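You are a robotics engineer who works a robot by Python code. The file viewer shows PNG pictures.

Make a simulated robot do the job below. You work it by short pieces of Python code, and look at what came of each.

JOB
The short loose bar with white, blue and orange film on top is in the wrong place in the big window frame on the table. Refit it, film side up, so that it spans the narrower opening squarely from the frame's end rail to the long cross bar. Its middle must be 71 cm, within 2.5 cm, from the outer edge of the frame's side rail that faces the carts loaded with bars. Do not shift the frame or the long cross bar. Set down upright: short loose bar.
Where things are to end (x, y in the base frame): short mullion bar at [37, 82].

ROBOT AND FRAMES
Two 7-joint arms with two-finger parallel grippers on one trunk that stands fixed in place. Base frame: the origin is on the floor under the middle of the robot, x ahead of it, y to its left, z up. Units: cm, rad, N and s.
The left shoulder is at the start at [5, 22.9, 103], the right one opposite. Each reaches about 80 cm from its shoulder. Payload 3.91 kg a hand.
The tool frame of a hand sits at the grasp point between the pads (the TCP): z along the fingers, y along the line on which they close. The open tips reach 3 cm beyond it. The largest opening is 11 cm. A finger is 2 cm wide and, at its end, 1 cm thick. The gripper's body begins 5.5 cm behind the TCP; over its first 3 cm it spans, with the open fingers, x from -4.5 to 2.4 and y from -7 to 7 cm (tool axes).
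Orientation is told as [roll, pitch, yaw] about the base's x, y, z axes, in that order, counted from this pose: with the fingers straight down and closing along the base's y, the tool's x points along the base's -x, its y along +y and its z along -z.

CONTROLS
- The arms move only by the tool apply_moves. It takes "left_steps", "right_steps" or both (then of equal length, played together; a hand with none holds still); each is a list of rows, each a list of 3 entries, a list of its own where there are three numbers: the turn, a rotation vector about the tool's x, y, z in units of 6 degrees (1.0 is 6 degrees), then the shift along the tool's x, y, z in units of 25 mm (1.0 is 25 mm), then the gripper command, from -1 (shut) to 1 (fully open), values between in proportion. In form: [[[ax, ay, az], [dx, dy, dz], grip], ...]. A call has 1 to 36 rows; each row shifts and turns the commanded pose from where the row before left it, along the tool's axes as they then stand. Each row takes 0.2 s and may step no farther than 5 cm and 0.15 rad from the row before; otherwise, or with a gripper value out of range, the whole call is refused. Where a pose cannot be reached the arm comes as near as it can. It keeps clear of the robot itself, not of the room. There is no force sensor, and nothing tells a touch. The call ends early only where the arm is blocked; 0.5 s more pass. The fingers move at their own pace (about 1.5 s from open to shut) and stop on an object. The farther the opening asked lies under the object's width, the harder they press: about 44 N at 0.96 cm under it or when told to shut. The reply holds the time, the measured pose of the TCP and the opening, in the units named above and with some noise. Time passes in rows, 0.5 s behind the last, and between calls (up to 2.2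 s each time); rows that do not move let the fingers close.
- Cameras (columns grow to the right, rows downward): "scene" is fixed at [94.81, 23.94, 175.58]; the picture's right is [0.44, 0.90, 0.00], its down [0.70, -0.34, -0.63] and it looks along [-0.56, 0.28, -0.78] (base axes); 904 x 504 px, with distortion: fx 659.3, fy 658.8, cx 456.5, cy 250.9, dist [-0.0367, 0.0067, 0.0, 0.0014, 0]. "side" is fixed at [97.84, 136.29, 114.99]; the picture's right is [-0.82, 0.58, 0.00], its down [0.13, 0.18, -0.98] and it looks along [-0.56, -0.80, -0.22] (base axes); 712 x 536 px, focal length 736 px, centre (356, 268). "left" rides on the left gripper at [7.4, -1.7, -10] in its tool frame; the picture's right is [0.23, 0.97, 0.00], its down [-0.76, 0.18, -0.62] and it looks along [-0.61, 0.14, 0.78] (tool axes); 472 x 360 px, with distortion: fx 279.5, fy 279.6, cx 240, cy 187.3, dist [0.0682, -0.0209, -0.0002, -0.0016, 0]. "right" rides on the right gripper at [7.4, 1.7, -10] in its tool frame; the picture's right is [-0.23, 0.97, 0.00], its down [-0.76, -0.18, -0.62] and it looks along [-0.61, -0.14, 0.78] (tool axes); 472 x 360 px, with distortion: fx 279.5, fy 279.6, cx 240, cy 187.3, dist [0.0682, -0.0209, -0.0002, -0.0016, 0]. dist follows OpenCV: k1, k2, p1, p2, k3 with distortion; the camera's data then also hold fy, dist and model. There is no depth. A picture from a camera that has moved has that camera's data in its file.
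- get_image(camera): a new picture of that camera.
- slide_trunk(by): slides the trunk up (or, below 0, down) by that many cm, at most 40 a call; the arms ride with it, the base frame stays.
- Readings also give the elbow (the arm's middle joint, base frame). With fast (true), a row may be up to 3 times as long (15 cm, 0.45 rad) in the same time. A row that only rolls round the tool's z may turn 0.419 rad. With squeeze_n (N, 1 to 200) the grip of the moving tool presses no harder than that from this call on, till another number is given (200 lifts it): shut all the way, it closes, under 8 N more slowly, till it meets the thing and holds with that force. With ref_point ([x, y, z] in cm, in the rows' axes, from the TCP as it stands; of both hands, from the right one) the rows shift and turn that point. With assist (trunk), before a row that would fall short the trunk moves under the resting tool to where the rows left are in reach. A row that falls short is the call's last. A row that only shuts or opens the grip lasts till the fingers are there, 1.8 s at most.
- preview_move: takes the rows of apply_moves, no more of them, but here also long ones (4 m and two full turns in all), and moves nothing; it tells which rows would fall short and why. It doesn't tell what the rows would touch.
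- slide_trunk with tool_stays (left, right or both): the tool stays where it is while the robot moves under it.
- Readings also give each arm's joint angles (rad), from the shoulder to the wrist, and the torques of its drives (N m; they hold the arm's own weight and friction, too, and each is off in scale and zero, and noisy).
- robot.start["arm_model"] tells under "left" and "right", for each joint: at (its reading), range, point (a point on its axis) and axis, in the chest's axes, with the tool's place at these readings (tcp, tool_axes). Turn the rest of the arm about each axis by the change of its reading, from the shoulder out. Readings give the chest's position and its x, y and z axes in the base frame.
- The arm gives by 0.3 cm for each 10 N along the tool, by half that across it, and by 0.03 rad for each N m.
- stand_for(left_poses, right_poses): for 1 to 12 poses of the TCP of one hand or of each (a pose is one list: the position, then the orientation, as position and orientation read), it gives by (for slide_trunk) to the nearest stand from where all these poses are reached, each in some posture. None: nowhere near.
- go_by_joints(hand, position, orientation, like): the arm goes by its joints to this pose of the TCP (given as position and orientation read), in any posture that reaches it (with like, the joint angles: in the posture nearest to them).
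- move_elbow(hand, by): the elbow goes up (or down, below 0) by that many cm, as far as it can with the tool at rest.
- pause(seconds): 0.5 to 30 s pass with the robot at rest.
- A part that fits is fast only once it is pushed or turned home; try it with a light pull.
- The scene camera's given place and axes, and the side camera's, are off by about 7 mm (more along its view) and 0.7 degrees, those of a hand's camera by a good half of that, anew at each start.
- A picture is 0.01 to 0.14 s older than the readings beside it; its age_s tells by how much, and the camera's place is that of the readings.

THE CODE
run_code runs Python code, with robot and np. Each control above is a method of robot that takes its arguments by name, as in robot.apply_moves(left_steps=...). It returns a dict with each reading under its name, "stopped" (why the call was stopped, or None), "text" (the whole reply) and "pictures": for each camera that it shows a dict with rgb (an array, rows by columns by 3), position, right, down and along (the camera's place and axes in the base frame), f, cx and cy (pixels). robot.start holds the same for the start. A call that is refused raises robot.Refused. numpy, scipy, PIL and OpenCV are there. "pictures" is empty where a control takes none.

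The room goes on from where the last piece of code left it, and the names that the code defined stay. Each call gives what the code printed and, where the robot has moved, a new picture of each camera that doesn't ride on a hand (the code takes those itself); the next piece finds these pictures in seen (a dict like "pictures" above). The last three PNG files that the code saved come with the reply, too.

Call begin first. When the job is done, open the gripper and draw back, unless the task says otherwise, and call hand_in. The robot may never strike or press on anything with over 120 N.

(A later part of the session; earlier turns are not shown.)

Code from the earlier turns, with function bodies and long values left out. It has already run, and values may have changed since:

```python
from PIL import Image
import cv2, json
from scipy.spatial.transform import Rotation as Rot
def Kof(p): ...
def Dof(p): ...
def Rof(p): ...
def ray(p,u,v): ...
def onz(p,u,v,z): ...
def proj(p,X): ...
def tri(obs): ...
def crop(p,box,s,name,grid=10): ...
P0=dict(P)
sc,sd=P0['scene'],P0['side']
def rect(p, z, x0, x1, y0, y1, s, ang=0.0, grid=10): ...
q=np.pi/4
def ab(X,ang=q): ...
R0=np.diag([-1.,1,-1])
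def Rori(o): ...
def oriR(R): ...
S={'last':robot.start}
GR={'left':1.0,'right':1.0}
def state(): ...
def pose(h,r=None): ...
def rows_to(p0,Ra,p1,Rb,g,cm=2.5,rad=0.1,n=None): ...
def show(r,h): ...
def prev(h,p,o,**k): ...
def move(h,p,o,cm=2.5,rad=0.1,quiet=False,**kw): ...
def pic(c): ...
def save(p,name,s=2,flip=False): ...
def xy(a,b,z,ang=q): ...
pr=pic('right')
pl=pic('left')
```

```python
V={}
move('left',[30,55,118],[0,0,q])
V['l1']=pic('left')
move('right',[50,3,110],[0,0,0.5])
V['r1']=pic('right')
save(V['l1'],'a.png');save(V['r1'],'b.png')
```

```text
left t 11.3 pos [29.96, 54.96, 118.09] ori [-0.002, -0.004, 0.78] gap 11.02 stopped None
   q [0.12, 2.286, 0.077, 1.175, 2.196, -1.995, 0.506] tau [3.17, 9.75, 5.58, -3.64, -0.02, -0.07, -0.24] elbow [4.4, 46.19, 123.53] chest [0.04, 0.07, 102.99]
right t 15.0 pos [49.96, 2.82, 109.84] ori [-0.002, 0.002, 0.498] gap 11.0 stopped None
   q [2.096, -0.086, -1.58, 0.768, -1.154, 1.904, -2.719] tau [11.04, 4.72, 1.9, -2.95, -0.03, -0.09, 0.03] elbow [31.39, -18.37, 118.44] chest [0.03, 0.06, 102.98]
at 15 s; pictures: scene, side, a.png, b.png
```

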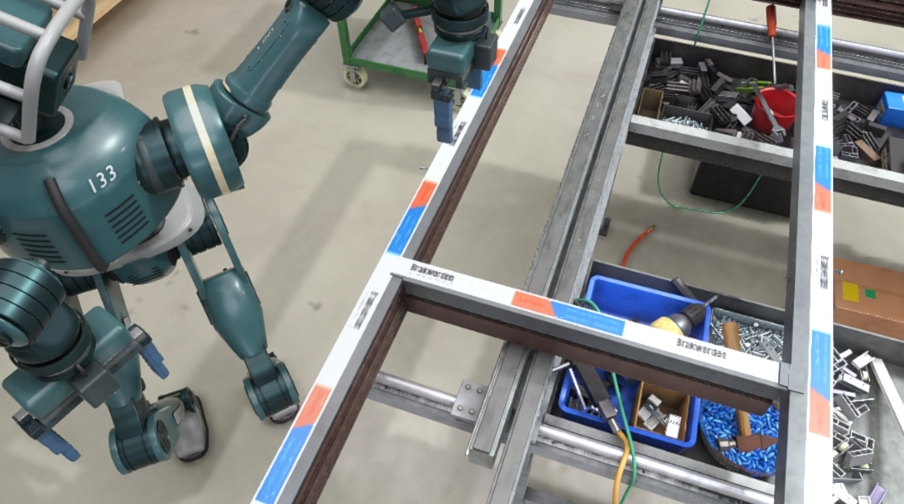

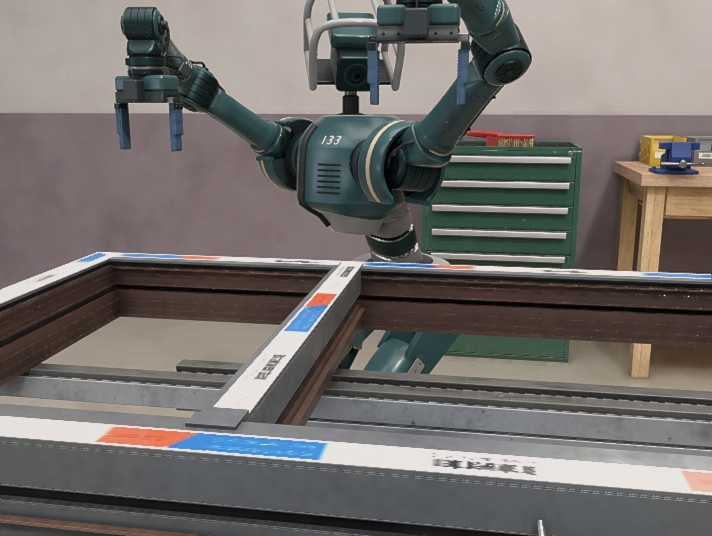

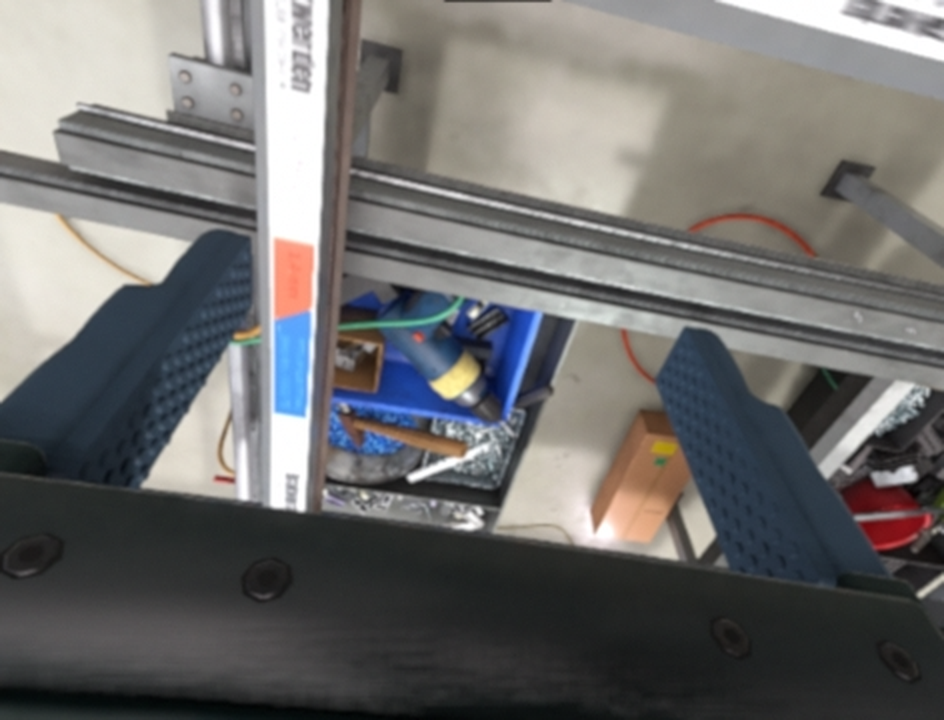

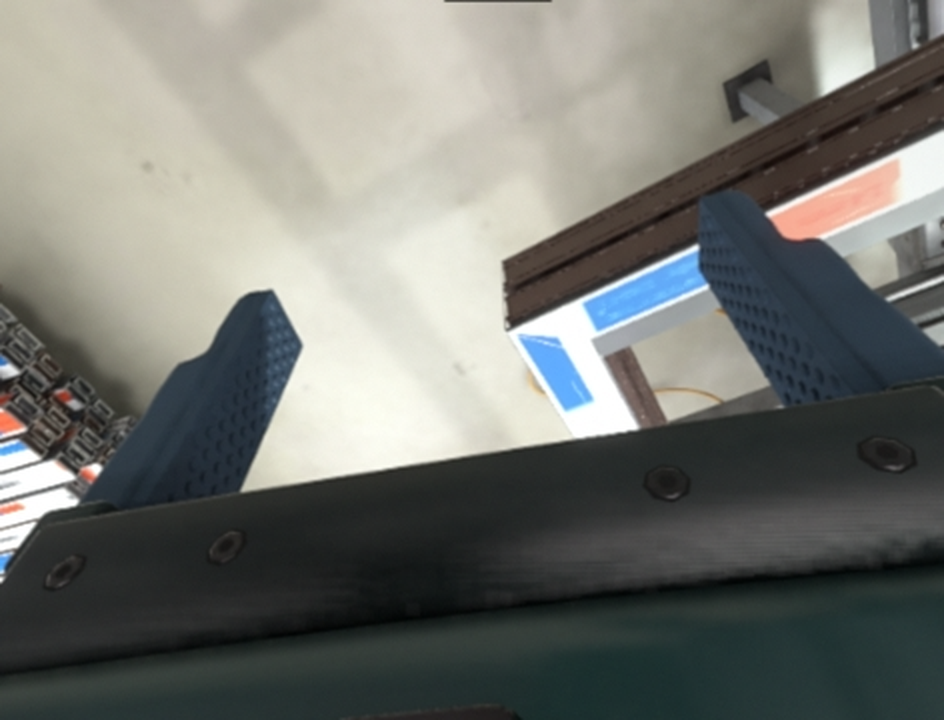

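```python
print(prev('right',[62,2,104],[0,-0.25,0.5]))
move('right',[60,3,104],[0,-0.1,0.3]); V['r2']=pic('right')
move('right',[45,12,108],[0,0,0.1]); V['r3']=pic('right')
move('right',[41,-10,110],[0,-0.2,0.1]); V['r4']=pic('right')
save(V['r2'],'a.png');save(V['r3'],'b.png');save(V['r4'],'c.png')
```

```text
every row is in reach
right t 16.4 pos [57.83, 2.92, 105.39] ori [0.003, -0.083, 0.348] gap 11.0 stopped None
   q [1.977, -0.375, -1.724, 0.105, -1.236, 1.833, -2.981] tau [11.81, 4.35, -0.23, -2.87, 0.11, -0.22, 0.01] elbow [30.86, -9.94, 113.85] chest [-0.01, 0.07, 102.75]
right t 18.3 pos [45.05, 12.13, 107.91] ori [-0.005, 0.002, 0.097] gap 11.0 stopped None
   q [2.133, -0.291, -1.621, 0.723, -1.047, 1.833, -2.169] tau [9.78, 6.8, 1.9, -4.8, 0.05, 0.06, -0.13] elbow [29.73, -12.22, 118.15] chest [-0.01, -0.08, 102.91]
right t 20.8 pos [40.89, -9.72, 110.22] ori [0.0, -0.198, 0.099] gap 11.0 stopped None
   q [2.258, 0.536, -1.585, 1.707, -1.11, 1.724, -2.032] tau [8.65, 0.57, 3.53, -4.56, -0.12, -0.17, 0.02] elbow [26.35, -36.73, 120.95] chest [-0.03, 0.02, 103.01]
at 21 s; pictures: scene, side, a.png, b.png, c.png
```

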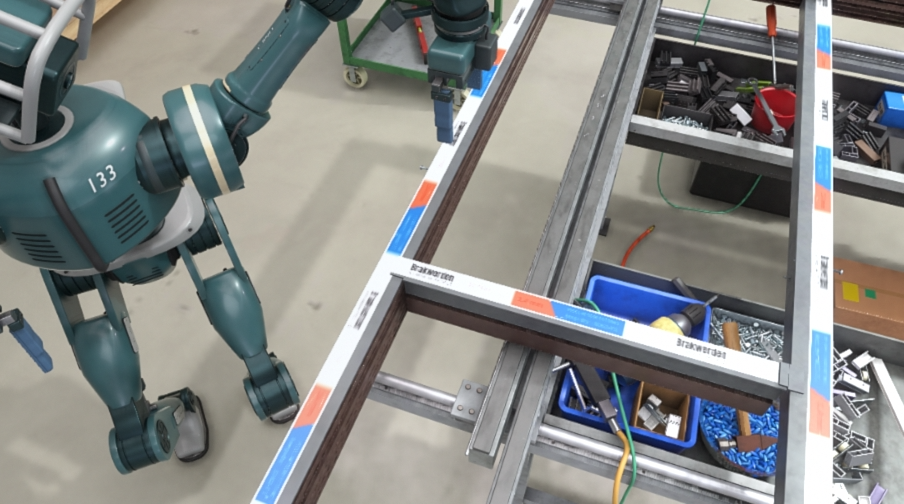

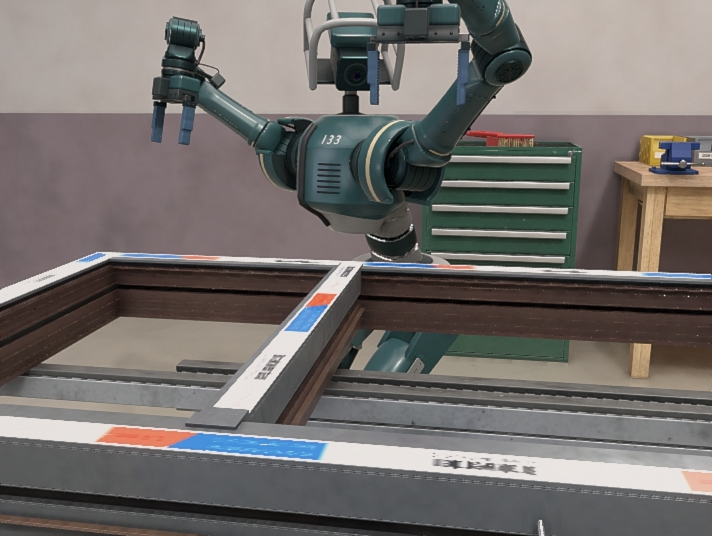

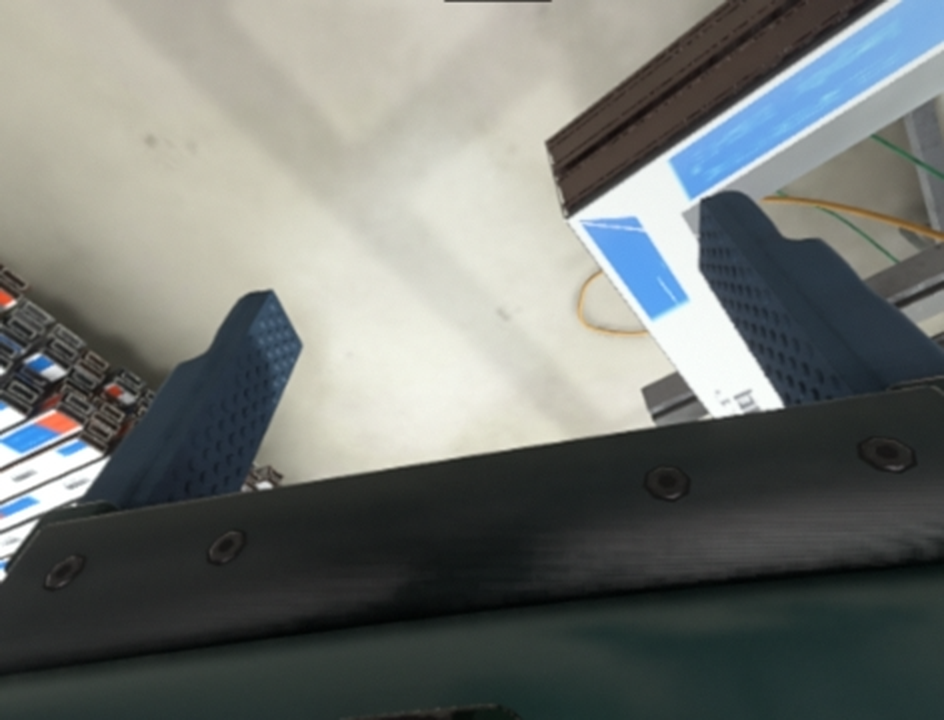

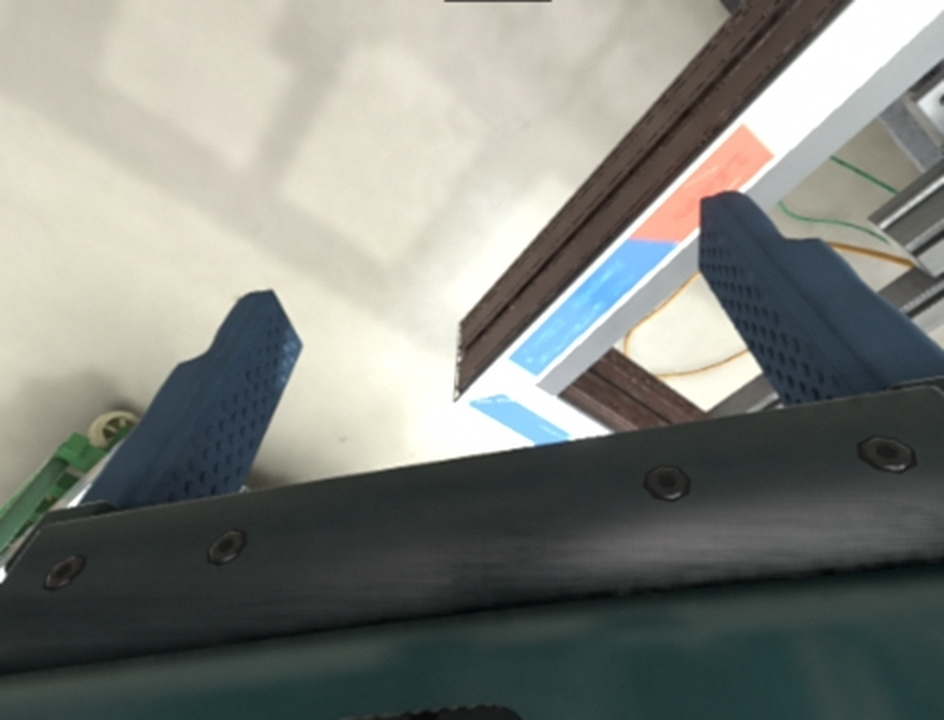

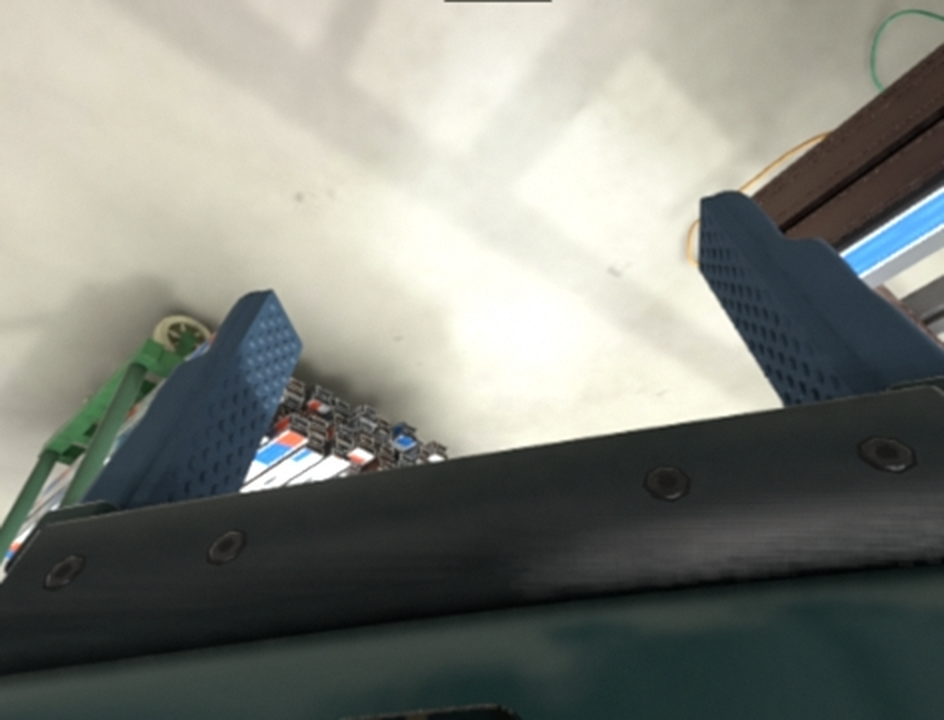

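```python
move('left',xy(52,10,103),[0,0,q]); V['l2']=pic('left')
move('left',xy(52,31,103),[0,0,q]); V['l3']=pic('left')
move('left',xy(78,20,112),[0,-0.45,q]); V['l4']=pic('left')
save(V['l2'],'a.png');save(V['l3'],'b.png');save(V['l4'],'c.png')
```

```text
left t 22.9 pos [29.64, 43.96, 102.78] ori [-0.001, -0.005, 0.787] gap 11.02 stopped None
   q [0.4, 2.19, -0.192, 1.955, 2.192, -1.59, 0.991] tau [2.53, 8.31, 6.24, -4.51, -0.06, -0.08, -0.24] elbow [0.03, 48.35, 120.02] chest [-0.04, 0.01, 102.96]
left t 25.2 pos [14.79, 58.49, 103.23] ori [-0.002, -0.003, 0.787] gap 11.02 stopped None
   q [0.969, 2.374, -0.836, 1.78, 2.049, -1.738, 0.394] tau [-2.97, 6.37, 6.79, -2.99, -0.14, 0.03, -0.14] elbow [-11.56, 45.77, 116.24] chest [-0.04, 0.01, 102.96]
left t 28.0 pos [41.16, 69.46, 111.72] ori [0.005, -0.446, 0.783] gap 11.02 stopped None
   q [-0.251, 2.169, 0.175, 0.862, 1.972, -1.421, 0.271] tau [6.4, 11.79, 4.71, -3.49, -0.31, 0.49, -0.13] elbow [11.23, 48.33, 119.54] chest [-0.03, -0.03, 102.91]
at 28 s; pictures: scene, side, a.png, b.png, c.png
```

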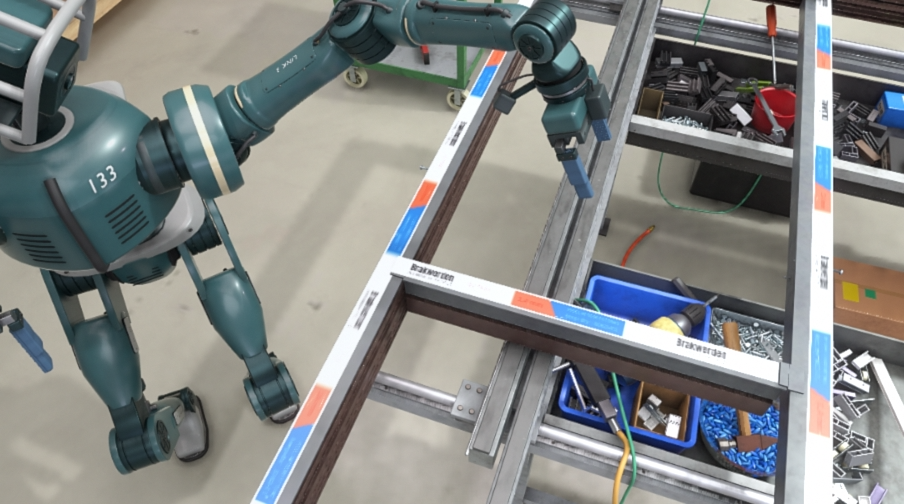

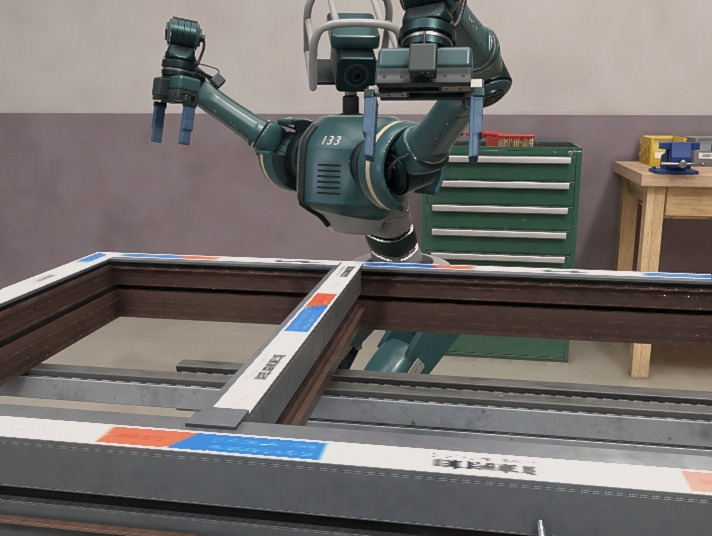

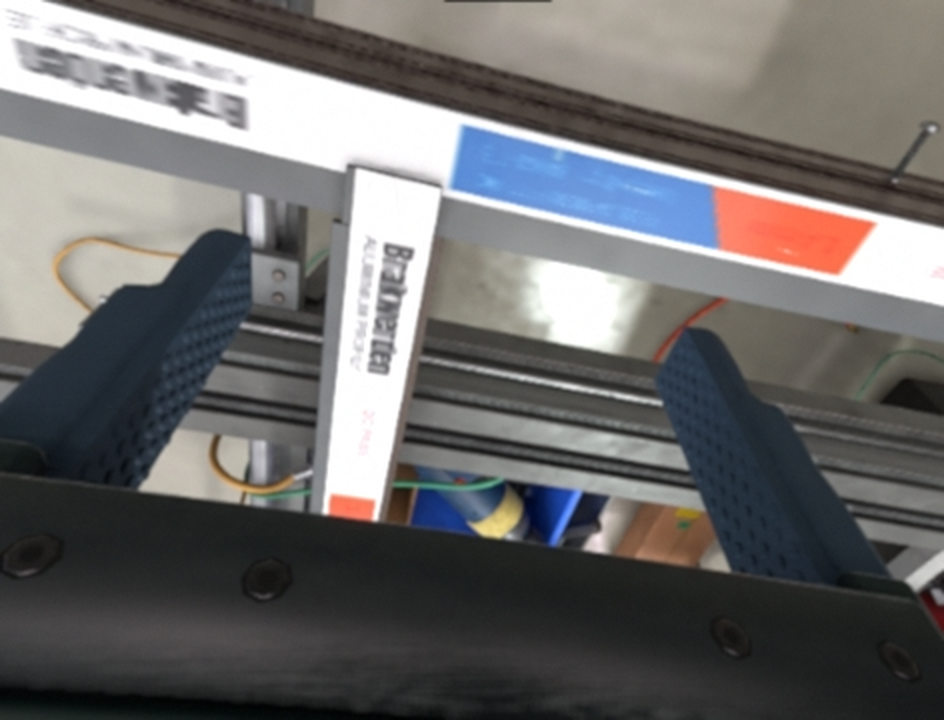

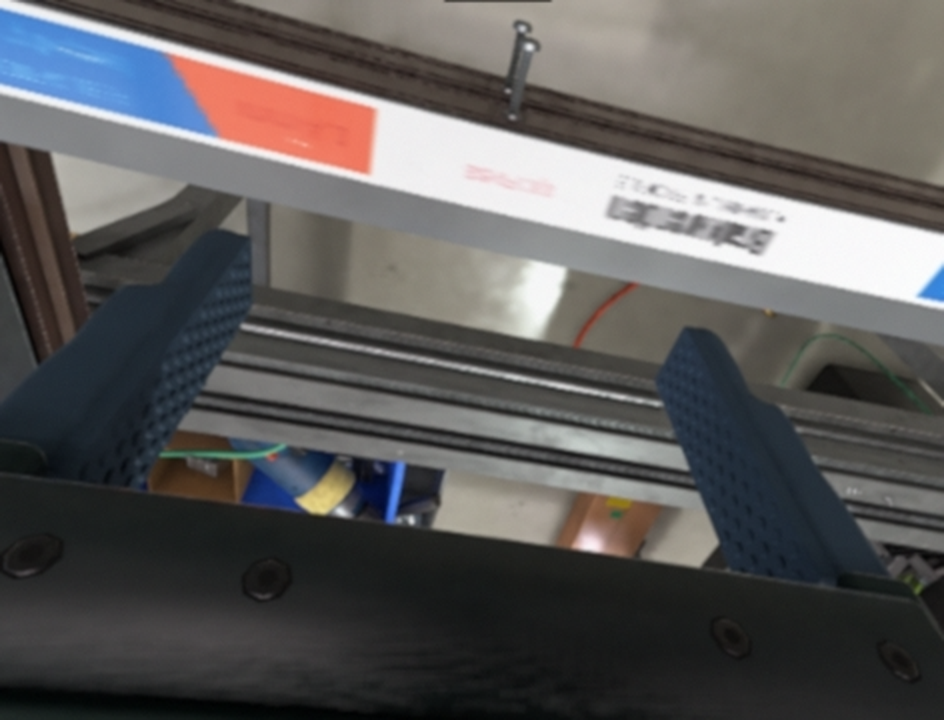

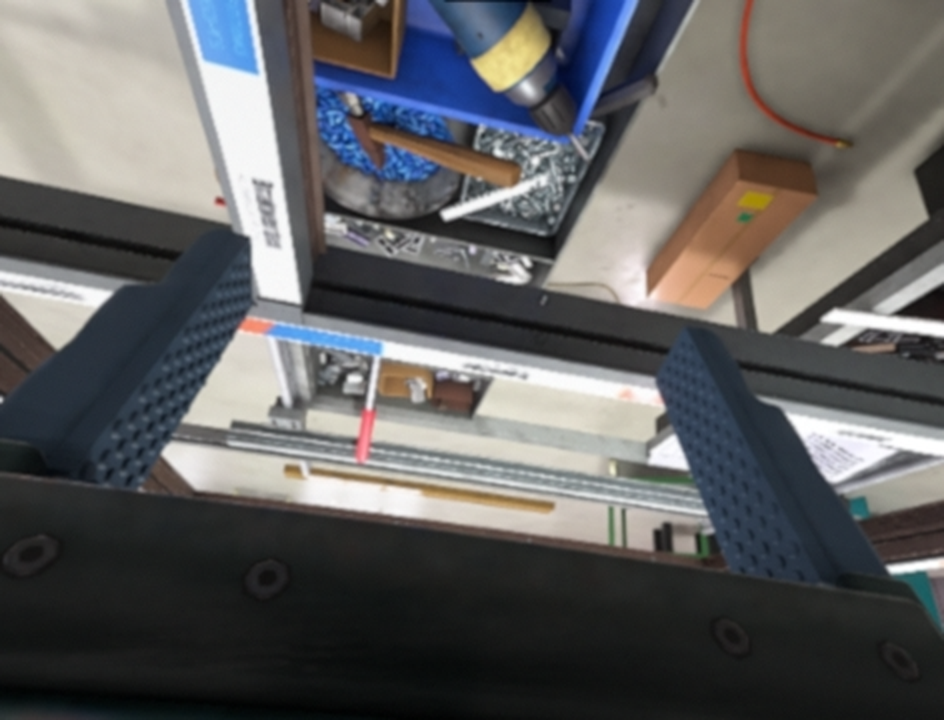

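```python
print(prev('left',xy(86,22,103),[0,-0.75,q]))
move('left',xy(85,20,103),[0,-0.7,q]); V['l5']=pic('left')
crop(V['l5'],(100,30,340,210),5,'a.png')
crop(V['l4'],(100,90,340,210),5,'b.png')
crop(sc,(760,230,880,320),8,'c.png')
```

```text
every row is in reach
left t 29.4 pos [46.0, 74.31, 103.07] ori [-0.006, -0.697, 0.788] gap 11.02 stopped None
   q [-0.333, 2.028, 0.115, 0.99, 1.82, -0.953, 0.393] tau [7.2, 12.3, 5.78, -3.79, -0.4, 0.64, -0.13] elbow [11.36, 50.93, 115.38] chest [-0.02, 0.11, 102.98]
at 29 s; pictures: scene, side, a.png, b.png, c.png
```

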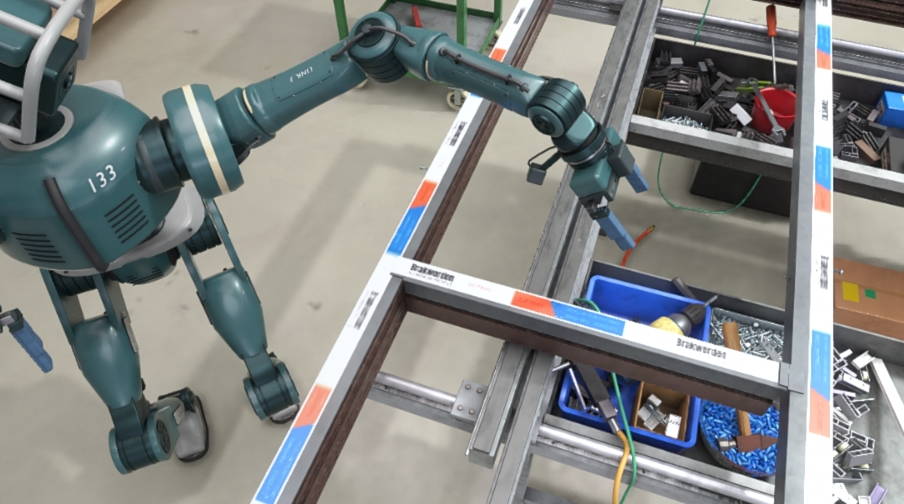

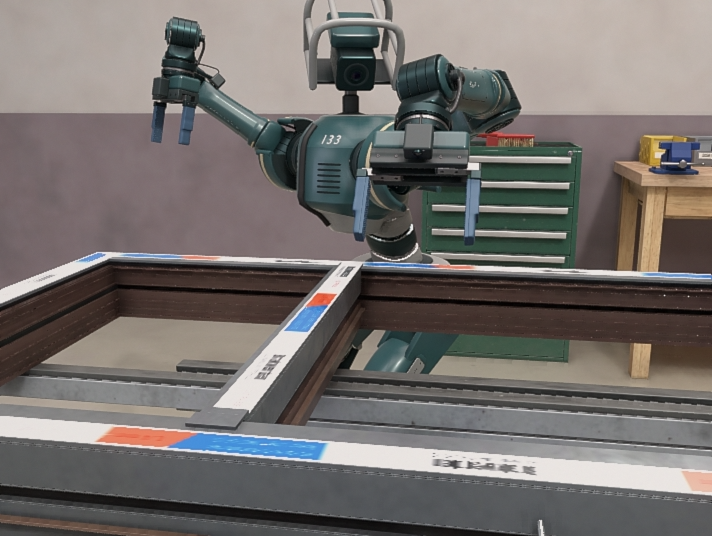

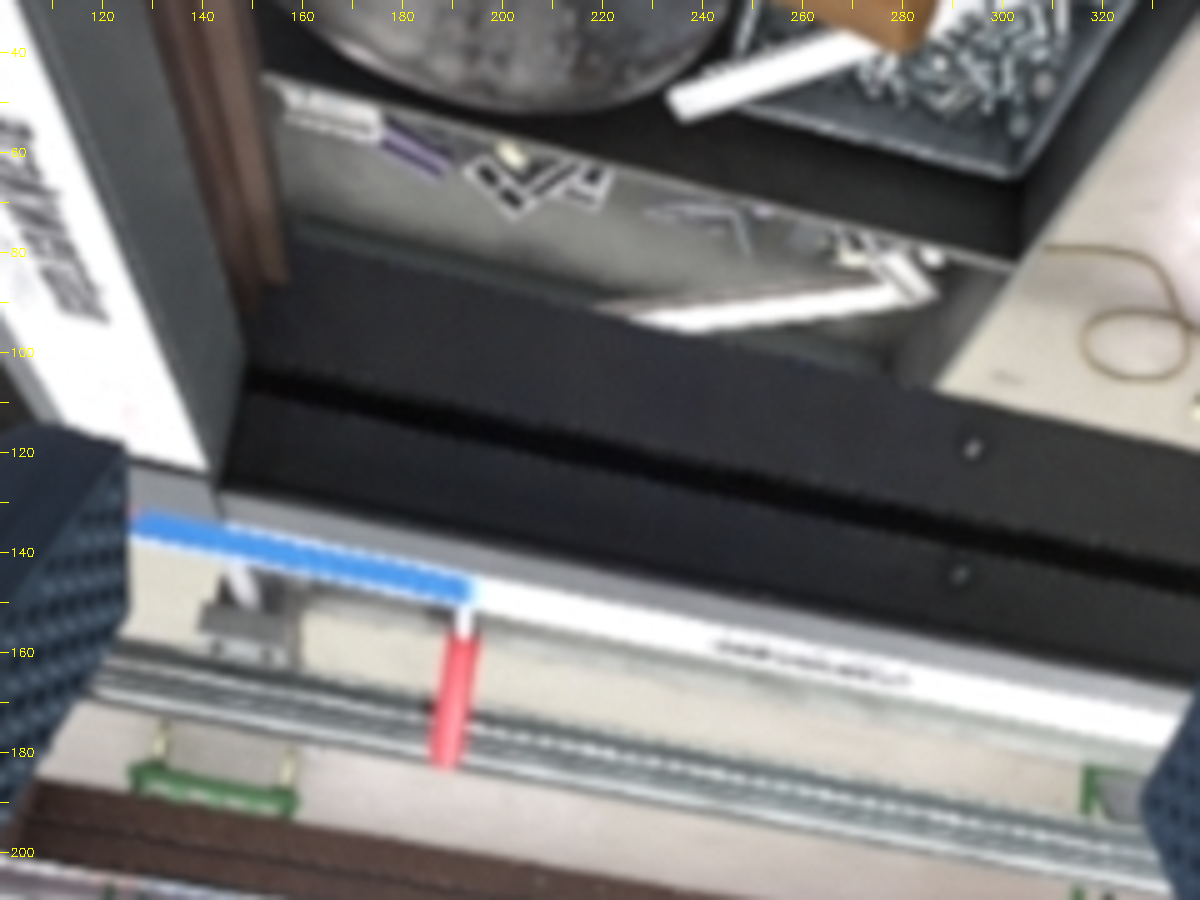

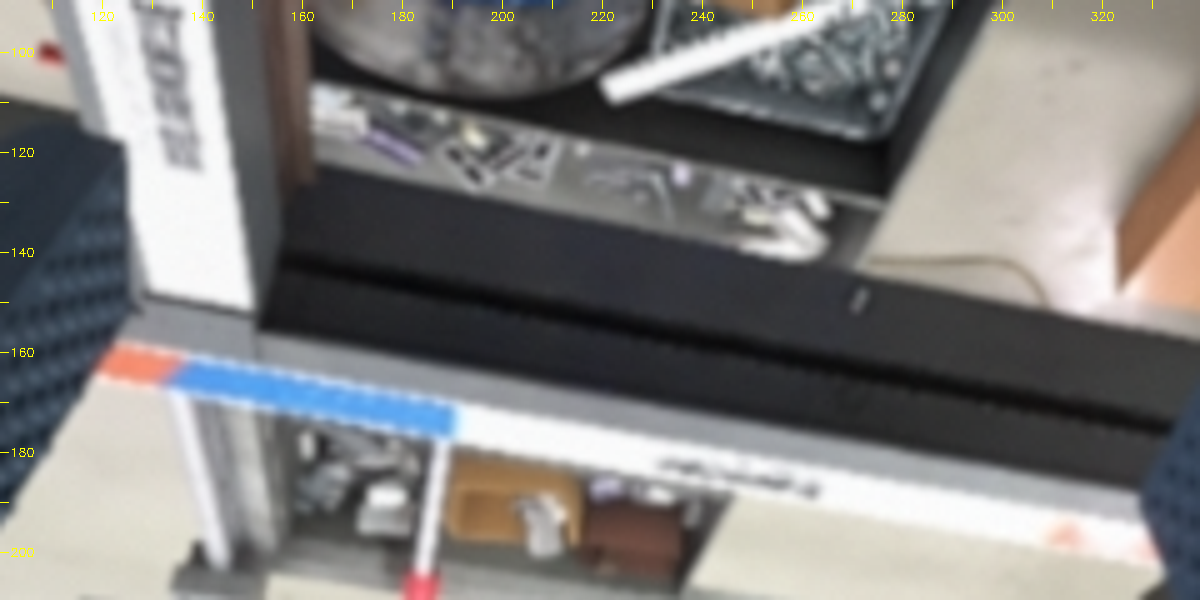

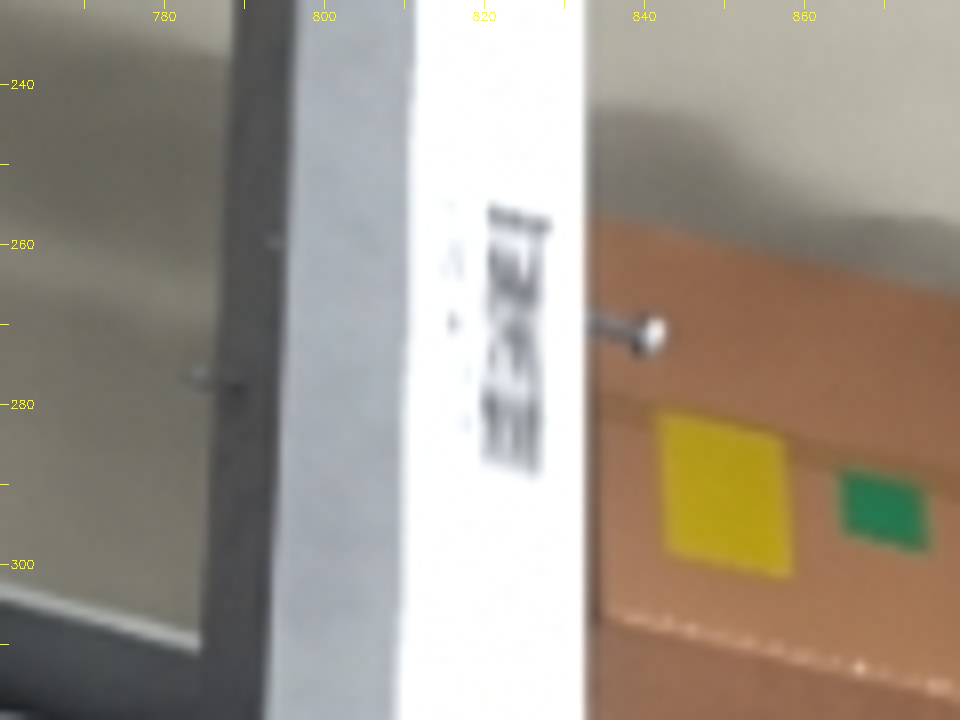

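```python
V['sc']=sc;V['sd']=sd;V['l0']=P0['left'];V['r0']=P0['right']
guess={
'E1o':{'r1':(291.5,151.5),'r2':(334,79),'r3':(254.5,177.5)},
'E1i':{'r1':(298.5,165.5),'r2':(345,99.5),'r3':(267.5,187)},
'E2o':{'r1':(449.5,79),'r3':(371.5,61.5),'sc':(314.5,384),'l0':(71.5,116)},
'E2i':{'r1':(449.5,99.5),'r3':(386.5,78),'sc':(329,388.5)},
'E3o':{'l2':(230.5,62),'sc':(386.5,251.5)},
'E3i':{'l2':(225.5,93.5),'sc':(400,255.3)},
'E4o':{'l2':(437.5,111.5),'l3':(187.5,53.5),'sc':(424,180.5)},
'E4i':{'l2':(420.5,137),'l3':(184.5,87),'sc':(436,183)},
'C':{'r1':(254,165.5),'r2':(283.5,109),'r3':(227.5,201),'sd':(96,251.5)},
'S1o':{'r1':(283,205.5),'r2':(326,160)},
'S1i':{'r1':(297,200),'r2':(344.5,149.5)},
'or+':{'l1':(156.5,120.5),'l2':(187,249.5),'sc':(515,290.3),'sd':(336.5,293.3),'l0':(343,163)},
'or-':{'l1':(136.5,118.5),'l2':(165.3,246.5),'sc':(511.3,304.3),'sd':(317,292.5),'l0':(324,171)},
'bl+':{'l1':(152.5,208),'l4':(129,36.5),'sc':(624.8,321.8),'sd':(308,331.3)},
'bl-':{'l1':(137.5,206),'l4':(102,30),'sc':(622.3,335.8),'sd':(283.5,330.3)},
'X1i':{'l4':(190.3,170.5),'l5':(193.5,145.3),'sc':(811.5,331),'sd':(328,443)},
'X1o':{'l4':(189.7,176.7),'l5':(193,150),'sc':(830,334.5),'sd':(319,460)},
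'X2i':{'sc':(808.5,431.5),'sd':(112,427)},
'X2o':{'sc':(829,437),'sd':(96,442)},
}
def sheet(g,name,R=9,s=9,cols=7):
    tiles=[]
    for f,d in g.items():
        for v,(u,w) in d.items():
            im=V[v]['rgb']; n=(2*R+1)*s
            M=np.array([[1/s,0,u-(n-1)/2/s],[0,1/s,w-(n-1)/2/s]])
            t=cv2.warpAffine(im,M,(n,n),flags=cv2.INTER_CUBIC|cv2.WARP_INVERSE_MAP)
            cv2.drawMarker(t,(n//2,n//2),(0,255,0),cv2.MARKER_CROSS,9,1)
            cv2.putText(t,f+' '+v,(2,12),0,0.45,(255,0,255),1); t[:,-1]=0;t[-1]=0
            tiles.append(t)
    while len(tiles)%cols: tiles.append(np.zeros_like(tiles[0]))
    Image.fromarray(np.vstack([np.hstack(tiles[i:i+cols]) for i in range(0,len(tiles),cols)])).save(name)
ks=list(guess)
sheet({k:guess[k] for k in ks[:11]},'a.png');sheet({k:guess[k] for k in ks[11:]},'b.png')
```

```text
at 29 s; pictures: a.png, b.png
```

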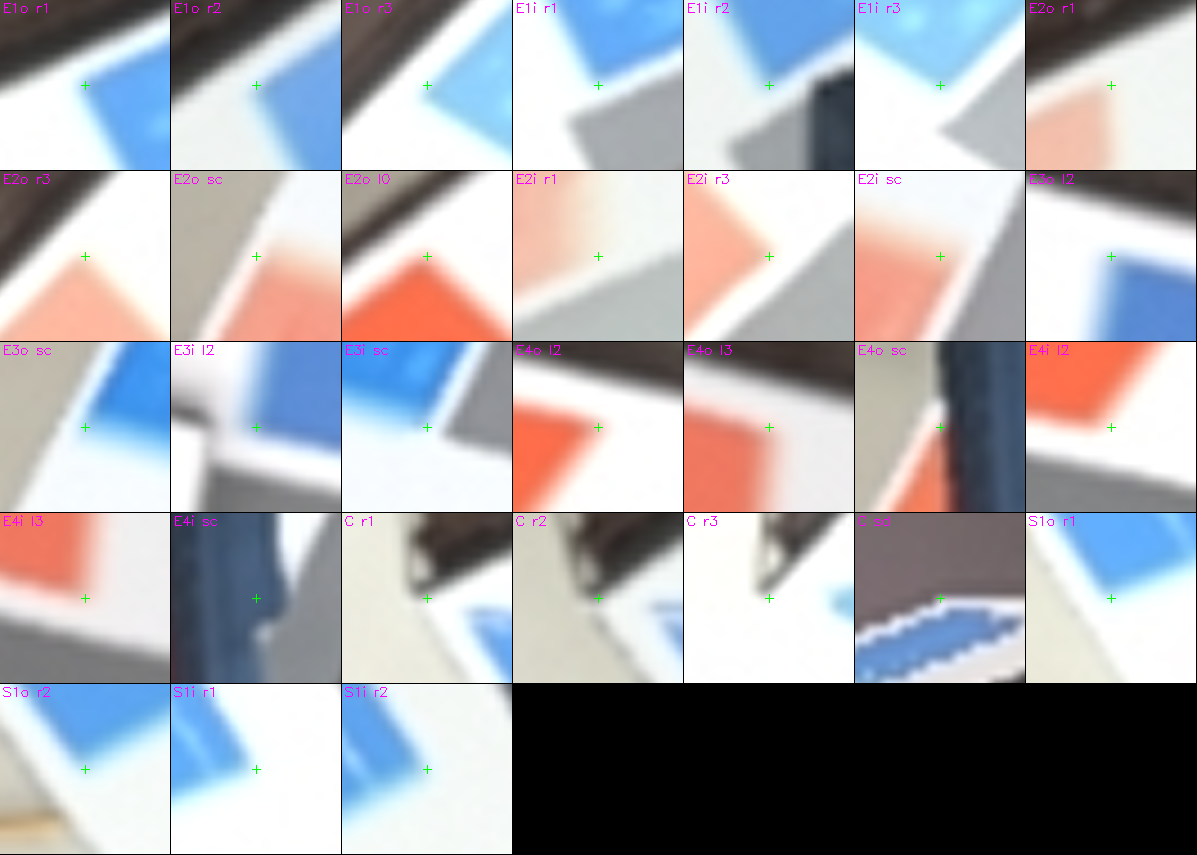

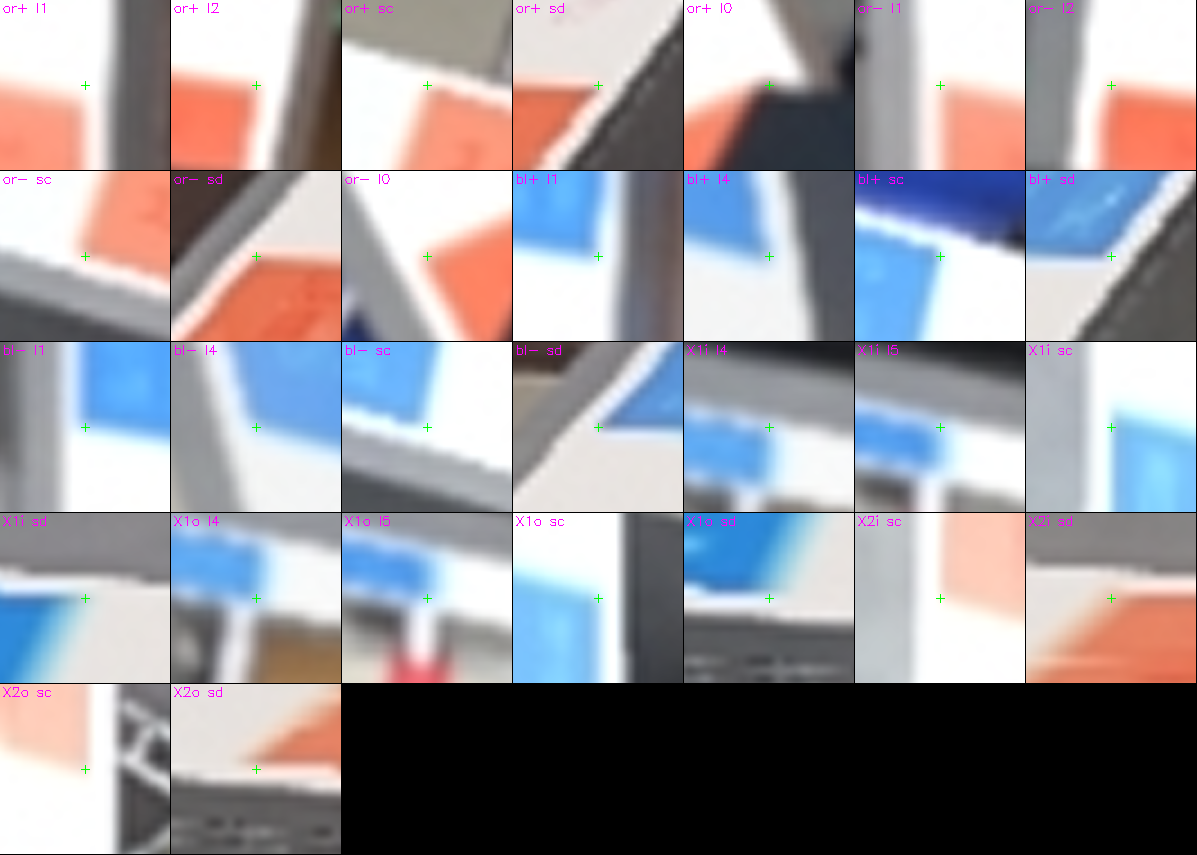

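```python
from scipy.optimize import least_squares
V['sc']=seen['scene']
def adj(f,v,du,dv): u,w=guess[f][v]; guess[f][v]=(u+du,w+dv)
adj('E1o','r1',-.4,0);adj('E1o','r3',-.3,1);adj('E2o','sc',.9,-.5);adj('E2i','sc',2,0);del guess['E2i']['r1']
adj('or+','l1',0,1.7);adj('or+','l2',0,.5);del guess['or+']['l0'];adj('X1i','sd',-1.2,-.3);adj('X1i','sc',0,-1);adj('X1o','sd',-.5,-.7);adj('X2o','sd',0,-.7)
adj('bl-','sc',-.6,-.2);adj('bl-','l1',-.5,0);adj('bl+','l1',-.4,0);adj('bl+','l4',0,.5);adj('C','r1',-1,0);adj('C','r3',-.7,-.3);adj('S1i','r1',-.5,0);adj('E3i','l2',-.5,.5);adj('E4i','l2',-.4,0);adj('or-','sc',-.6,0)
sheet({k:guess[k] for k in ['E4o','E4i']},'a.png')
def camtype(v): return {'sc':0,'sd':1}.get(v[:2], 2 if v[0]=='l' else 3)
def corr(p,d):
    R=Rof(p); pp=dict(p); pp['position']=np.array(p['position'])+R.T@d[:3]
    Rn=Rot.from_rotvec(d[3:]).as_matrix()@R; pp['right'],pp['down'],pp['along']=Rn; return pp
def BA(guess,extra=None):
    fs=list(guess); hv=sorted({v for d in guess.values() for v in d if camtype(v)>1})
    X0=np.array([tri([(V[v],*uv) for v,uv in guess[f].items()])[0] for f in fs])
    def unpack(x): return x[:24].reshape(4,6),x[24:24+6*len(hv)].reshape(-1,6),x[24+6*len(hv):].reshape(-1,3)
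    def res(x):
        C,H,X=unpack(x); cams={v:corr(V[v],C[camtype(v)]+(H[hv.index(v)] if v in hv else 0)) for v in hv+['sc','sd']}
        r=[]
        for i,f in enumerate(fs):
            for v,uv in guess[f].items(): r+=list((proj(cams[v],X[i])[0]-uv)/0.5)
        r+=list((C/np.array([[.5,.5,.8,.009,.009,.009]]*2+[[.3,.3,.4,.006,.006,.006]]*2)).ravel())
        r+=list((H/np.array([.1,.1,.1,.003,.003,.003])).ravel())
        D=dict(zip(fs,X))
        zs=np.array([D[f][2] for f in fs if f[0] in 'ESX']); r+=list((zs-zs.mean())/0.05)
        zs=np.array([D[f][2] for f in fs if f[:2] in ('or','bl')]); r+=list((zs-zs.mean())/0.05)
        return np.array(r)
    s=least_squares(res,np.r_[np.zeros(24+6*len(hv)),X0.ravel()],loss='soft_l1')
    C,H,X=unpack(s.x); return C,dict(zip(hv,H)),dict(zip(fs,X)),s
C,H,XX,s=BA(guess)
np.set_printoptions(precision=3,suppress=True)
print(C,np.sqrt(np.mean(s.fun**2)))
for f,X in XX.items(): print(f,X,ab(X))
def cam(v,p=None): return corr(p or V[v],C[camtype(v)]+(H.get(v,0) if p is None else 0))
```

```text
[[ 0.025  0.354  0.265  0.002  0.012  0.003]
 [-0.488  0.246 -0.324 -0.008 -0.005 -0.002]
 [ 0.189 -0.121 -0.28  -0.005 -0.003  0.   ]
 [-0.026  0.569 -0.491  0.008  0.002  0.   ]] 0.46561181904664284
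E1o [58.874 11.903 90.625] [ 50.046 -33.213]
E1i [60.583 13.574 90.63 ] [ 52.437 -33.241]
E2o [46.761 24.11  90.625] [ 50.113 -16.017]
E2i [48.497 25.772 90.634] [ 52.516 -16.069]
E3o [28.887 41.983 90.636] [50.112  9.26 ]
E3i [30.564 43.742 90.628] [52.542  9.318]
E4o [16.556 54.25  90.61 ] [50.067 26.654]
E4i [18.204 55.983 90.657] [52.458 26.714]
C [62.103  7.992 90.69 ] [ 49.564 -38.262]
S1o [67.716 14.196 90.633] [ 57.92  -37.844]
S1i [66.147 15.694 90.636] [ 57.87  -35.676]
or+ [45.076 57.255 90.794] [72.359  8.612]
or- [47.005 55.392 90.774] [72.405  5.931]
bl+ [57.241 69.425 90.739] [89.566  8.615]
bl- [59.164 67.549 90.744] [89.6    5.929]
X1i [70.782 93.883 90.648] [116.435  16.335]
X1o [72.683 95.737 90.638] [119.091  16.301]
X2i [82.81  81.767 90.628] [116.373  -0.737]
X2o [84.612 83.677 90.65 ] [118.999  -0.661]
at 29 s; pictures: a.png
```

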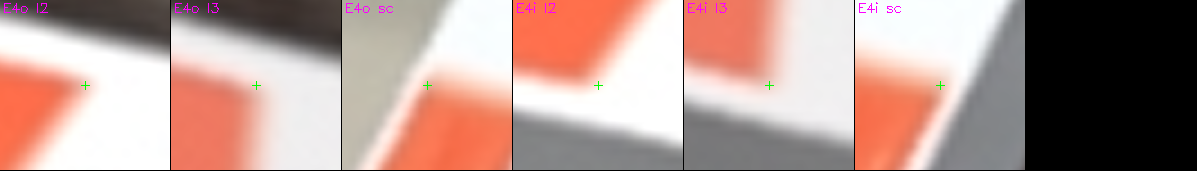

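```python
def abz(X): return np.r_[ab(X),X[2]]
print('screw low tip',abz(tri([(cam('l4'),272,147.5),(cam('l5'),294,119),(cam('sc'),783.5,276.5)])[0]))
print('screw up tip',abz(tri([(cam('l5'),291.5,144.5),(cam('sc'),793.5,259.5)])[0]))
print('screw head',abz(tri([(cam('l2'),464,64),(cam('l3'),265,22.5)])[0]))
a=rect(cam('l2'),90.75,46,76,-2,18,30,q,2); b=rect(cam('sc'),90.75,46,76,-2,18,30,q,2)
Image.fromarray(np.vstack([a,b])).save('a.png')
a=rect(cam('sd'),90.75,100,124,-2,14,30,q,2); b=rect(cam('sc'),90.75,100,124,-2,14,30,q,2); c=rect(cam('l4'),90.75,100,124,-2,14,30,q,2); d=rect(cam('l5'),90.75,100,124,-2,14,30,q,2)
Image.fromarray(np.vstack([np.hstack([a,b]),np.hstack([c,d])])).save('b.png')
Image.fromarray(rect(cam('l1'),90.75,56,100,-2,18,25,q,2)).save('c.png')
```

```text
screw low tip [114.472  32.05   83.023]
screw up tip [114.381  32.     87.855]
screw head [47.581 32.574 82.356]
at 29 s; pictures: a.png, b.png, c.png
```

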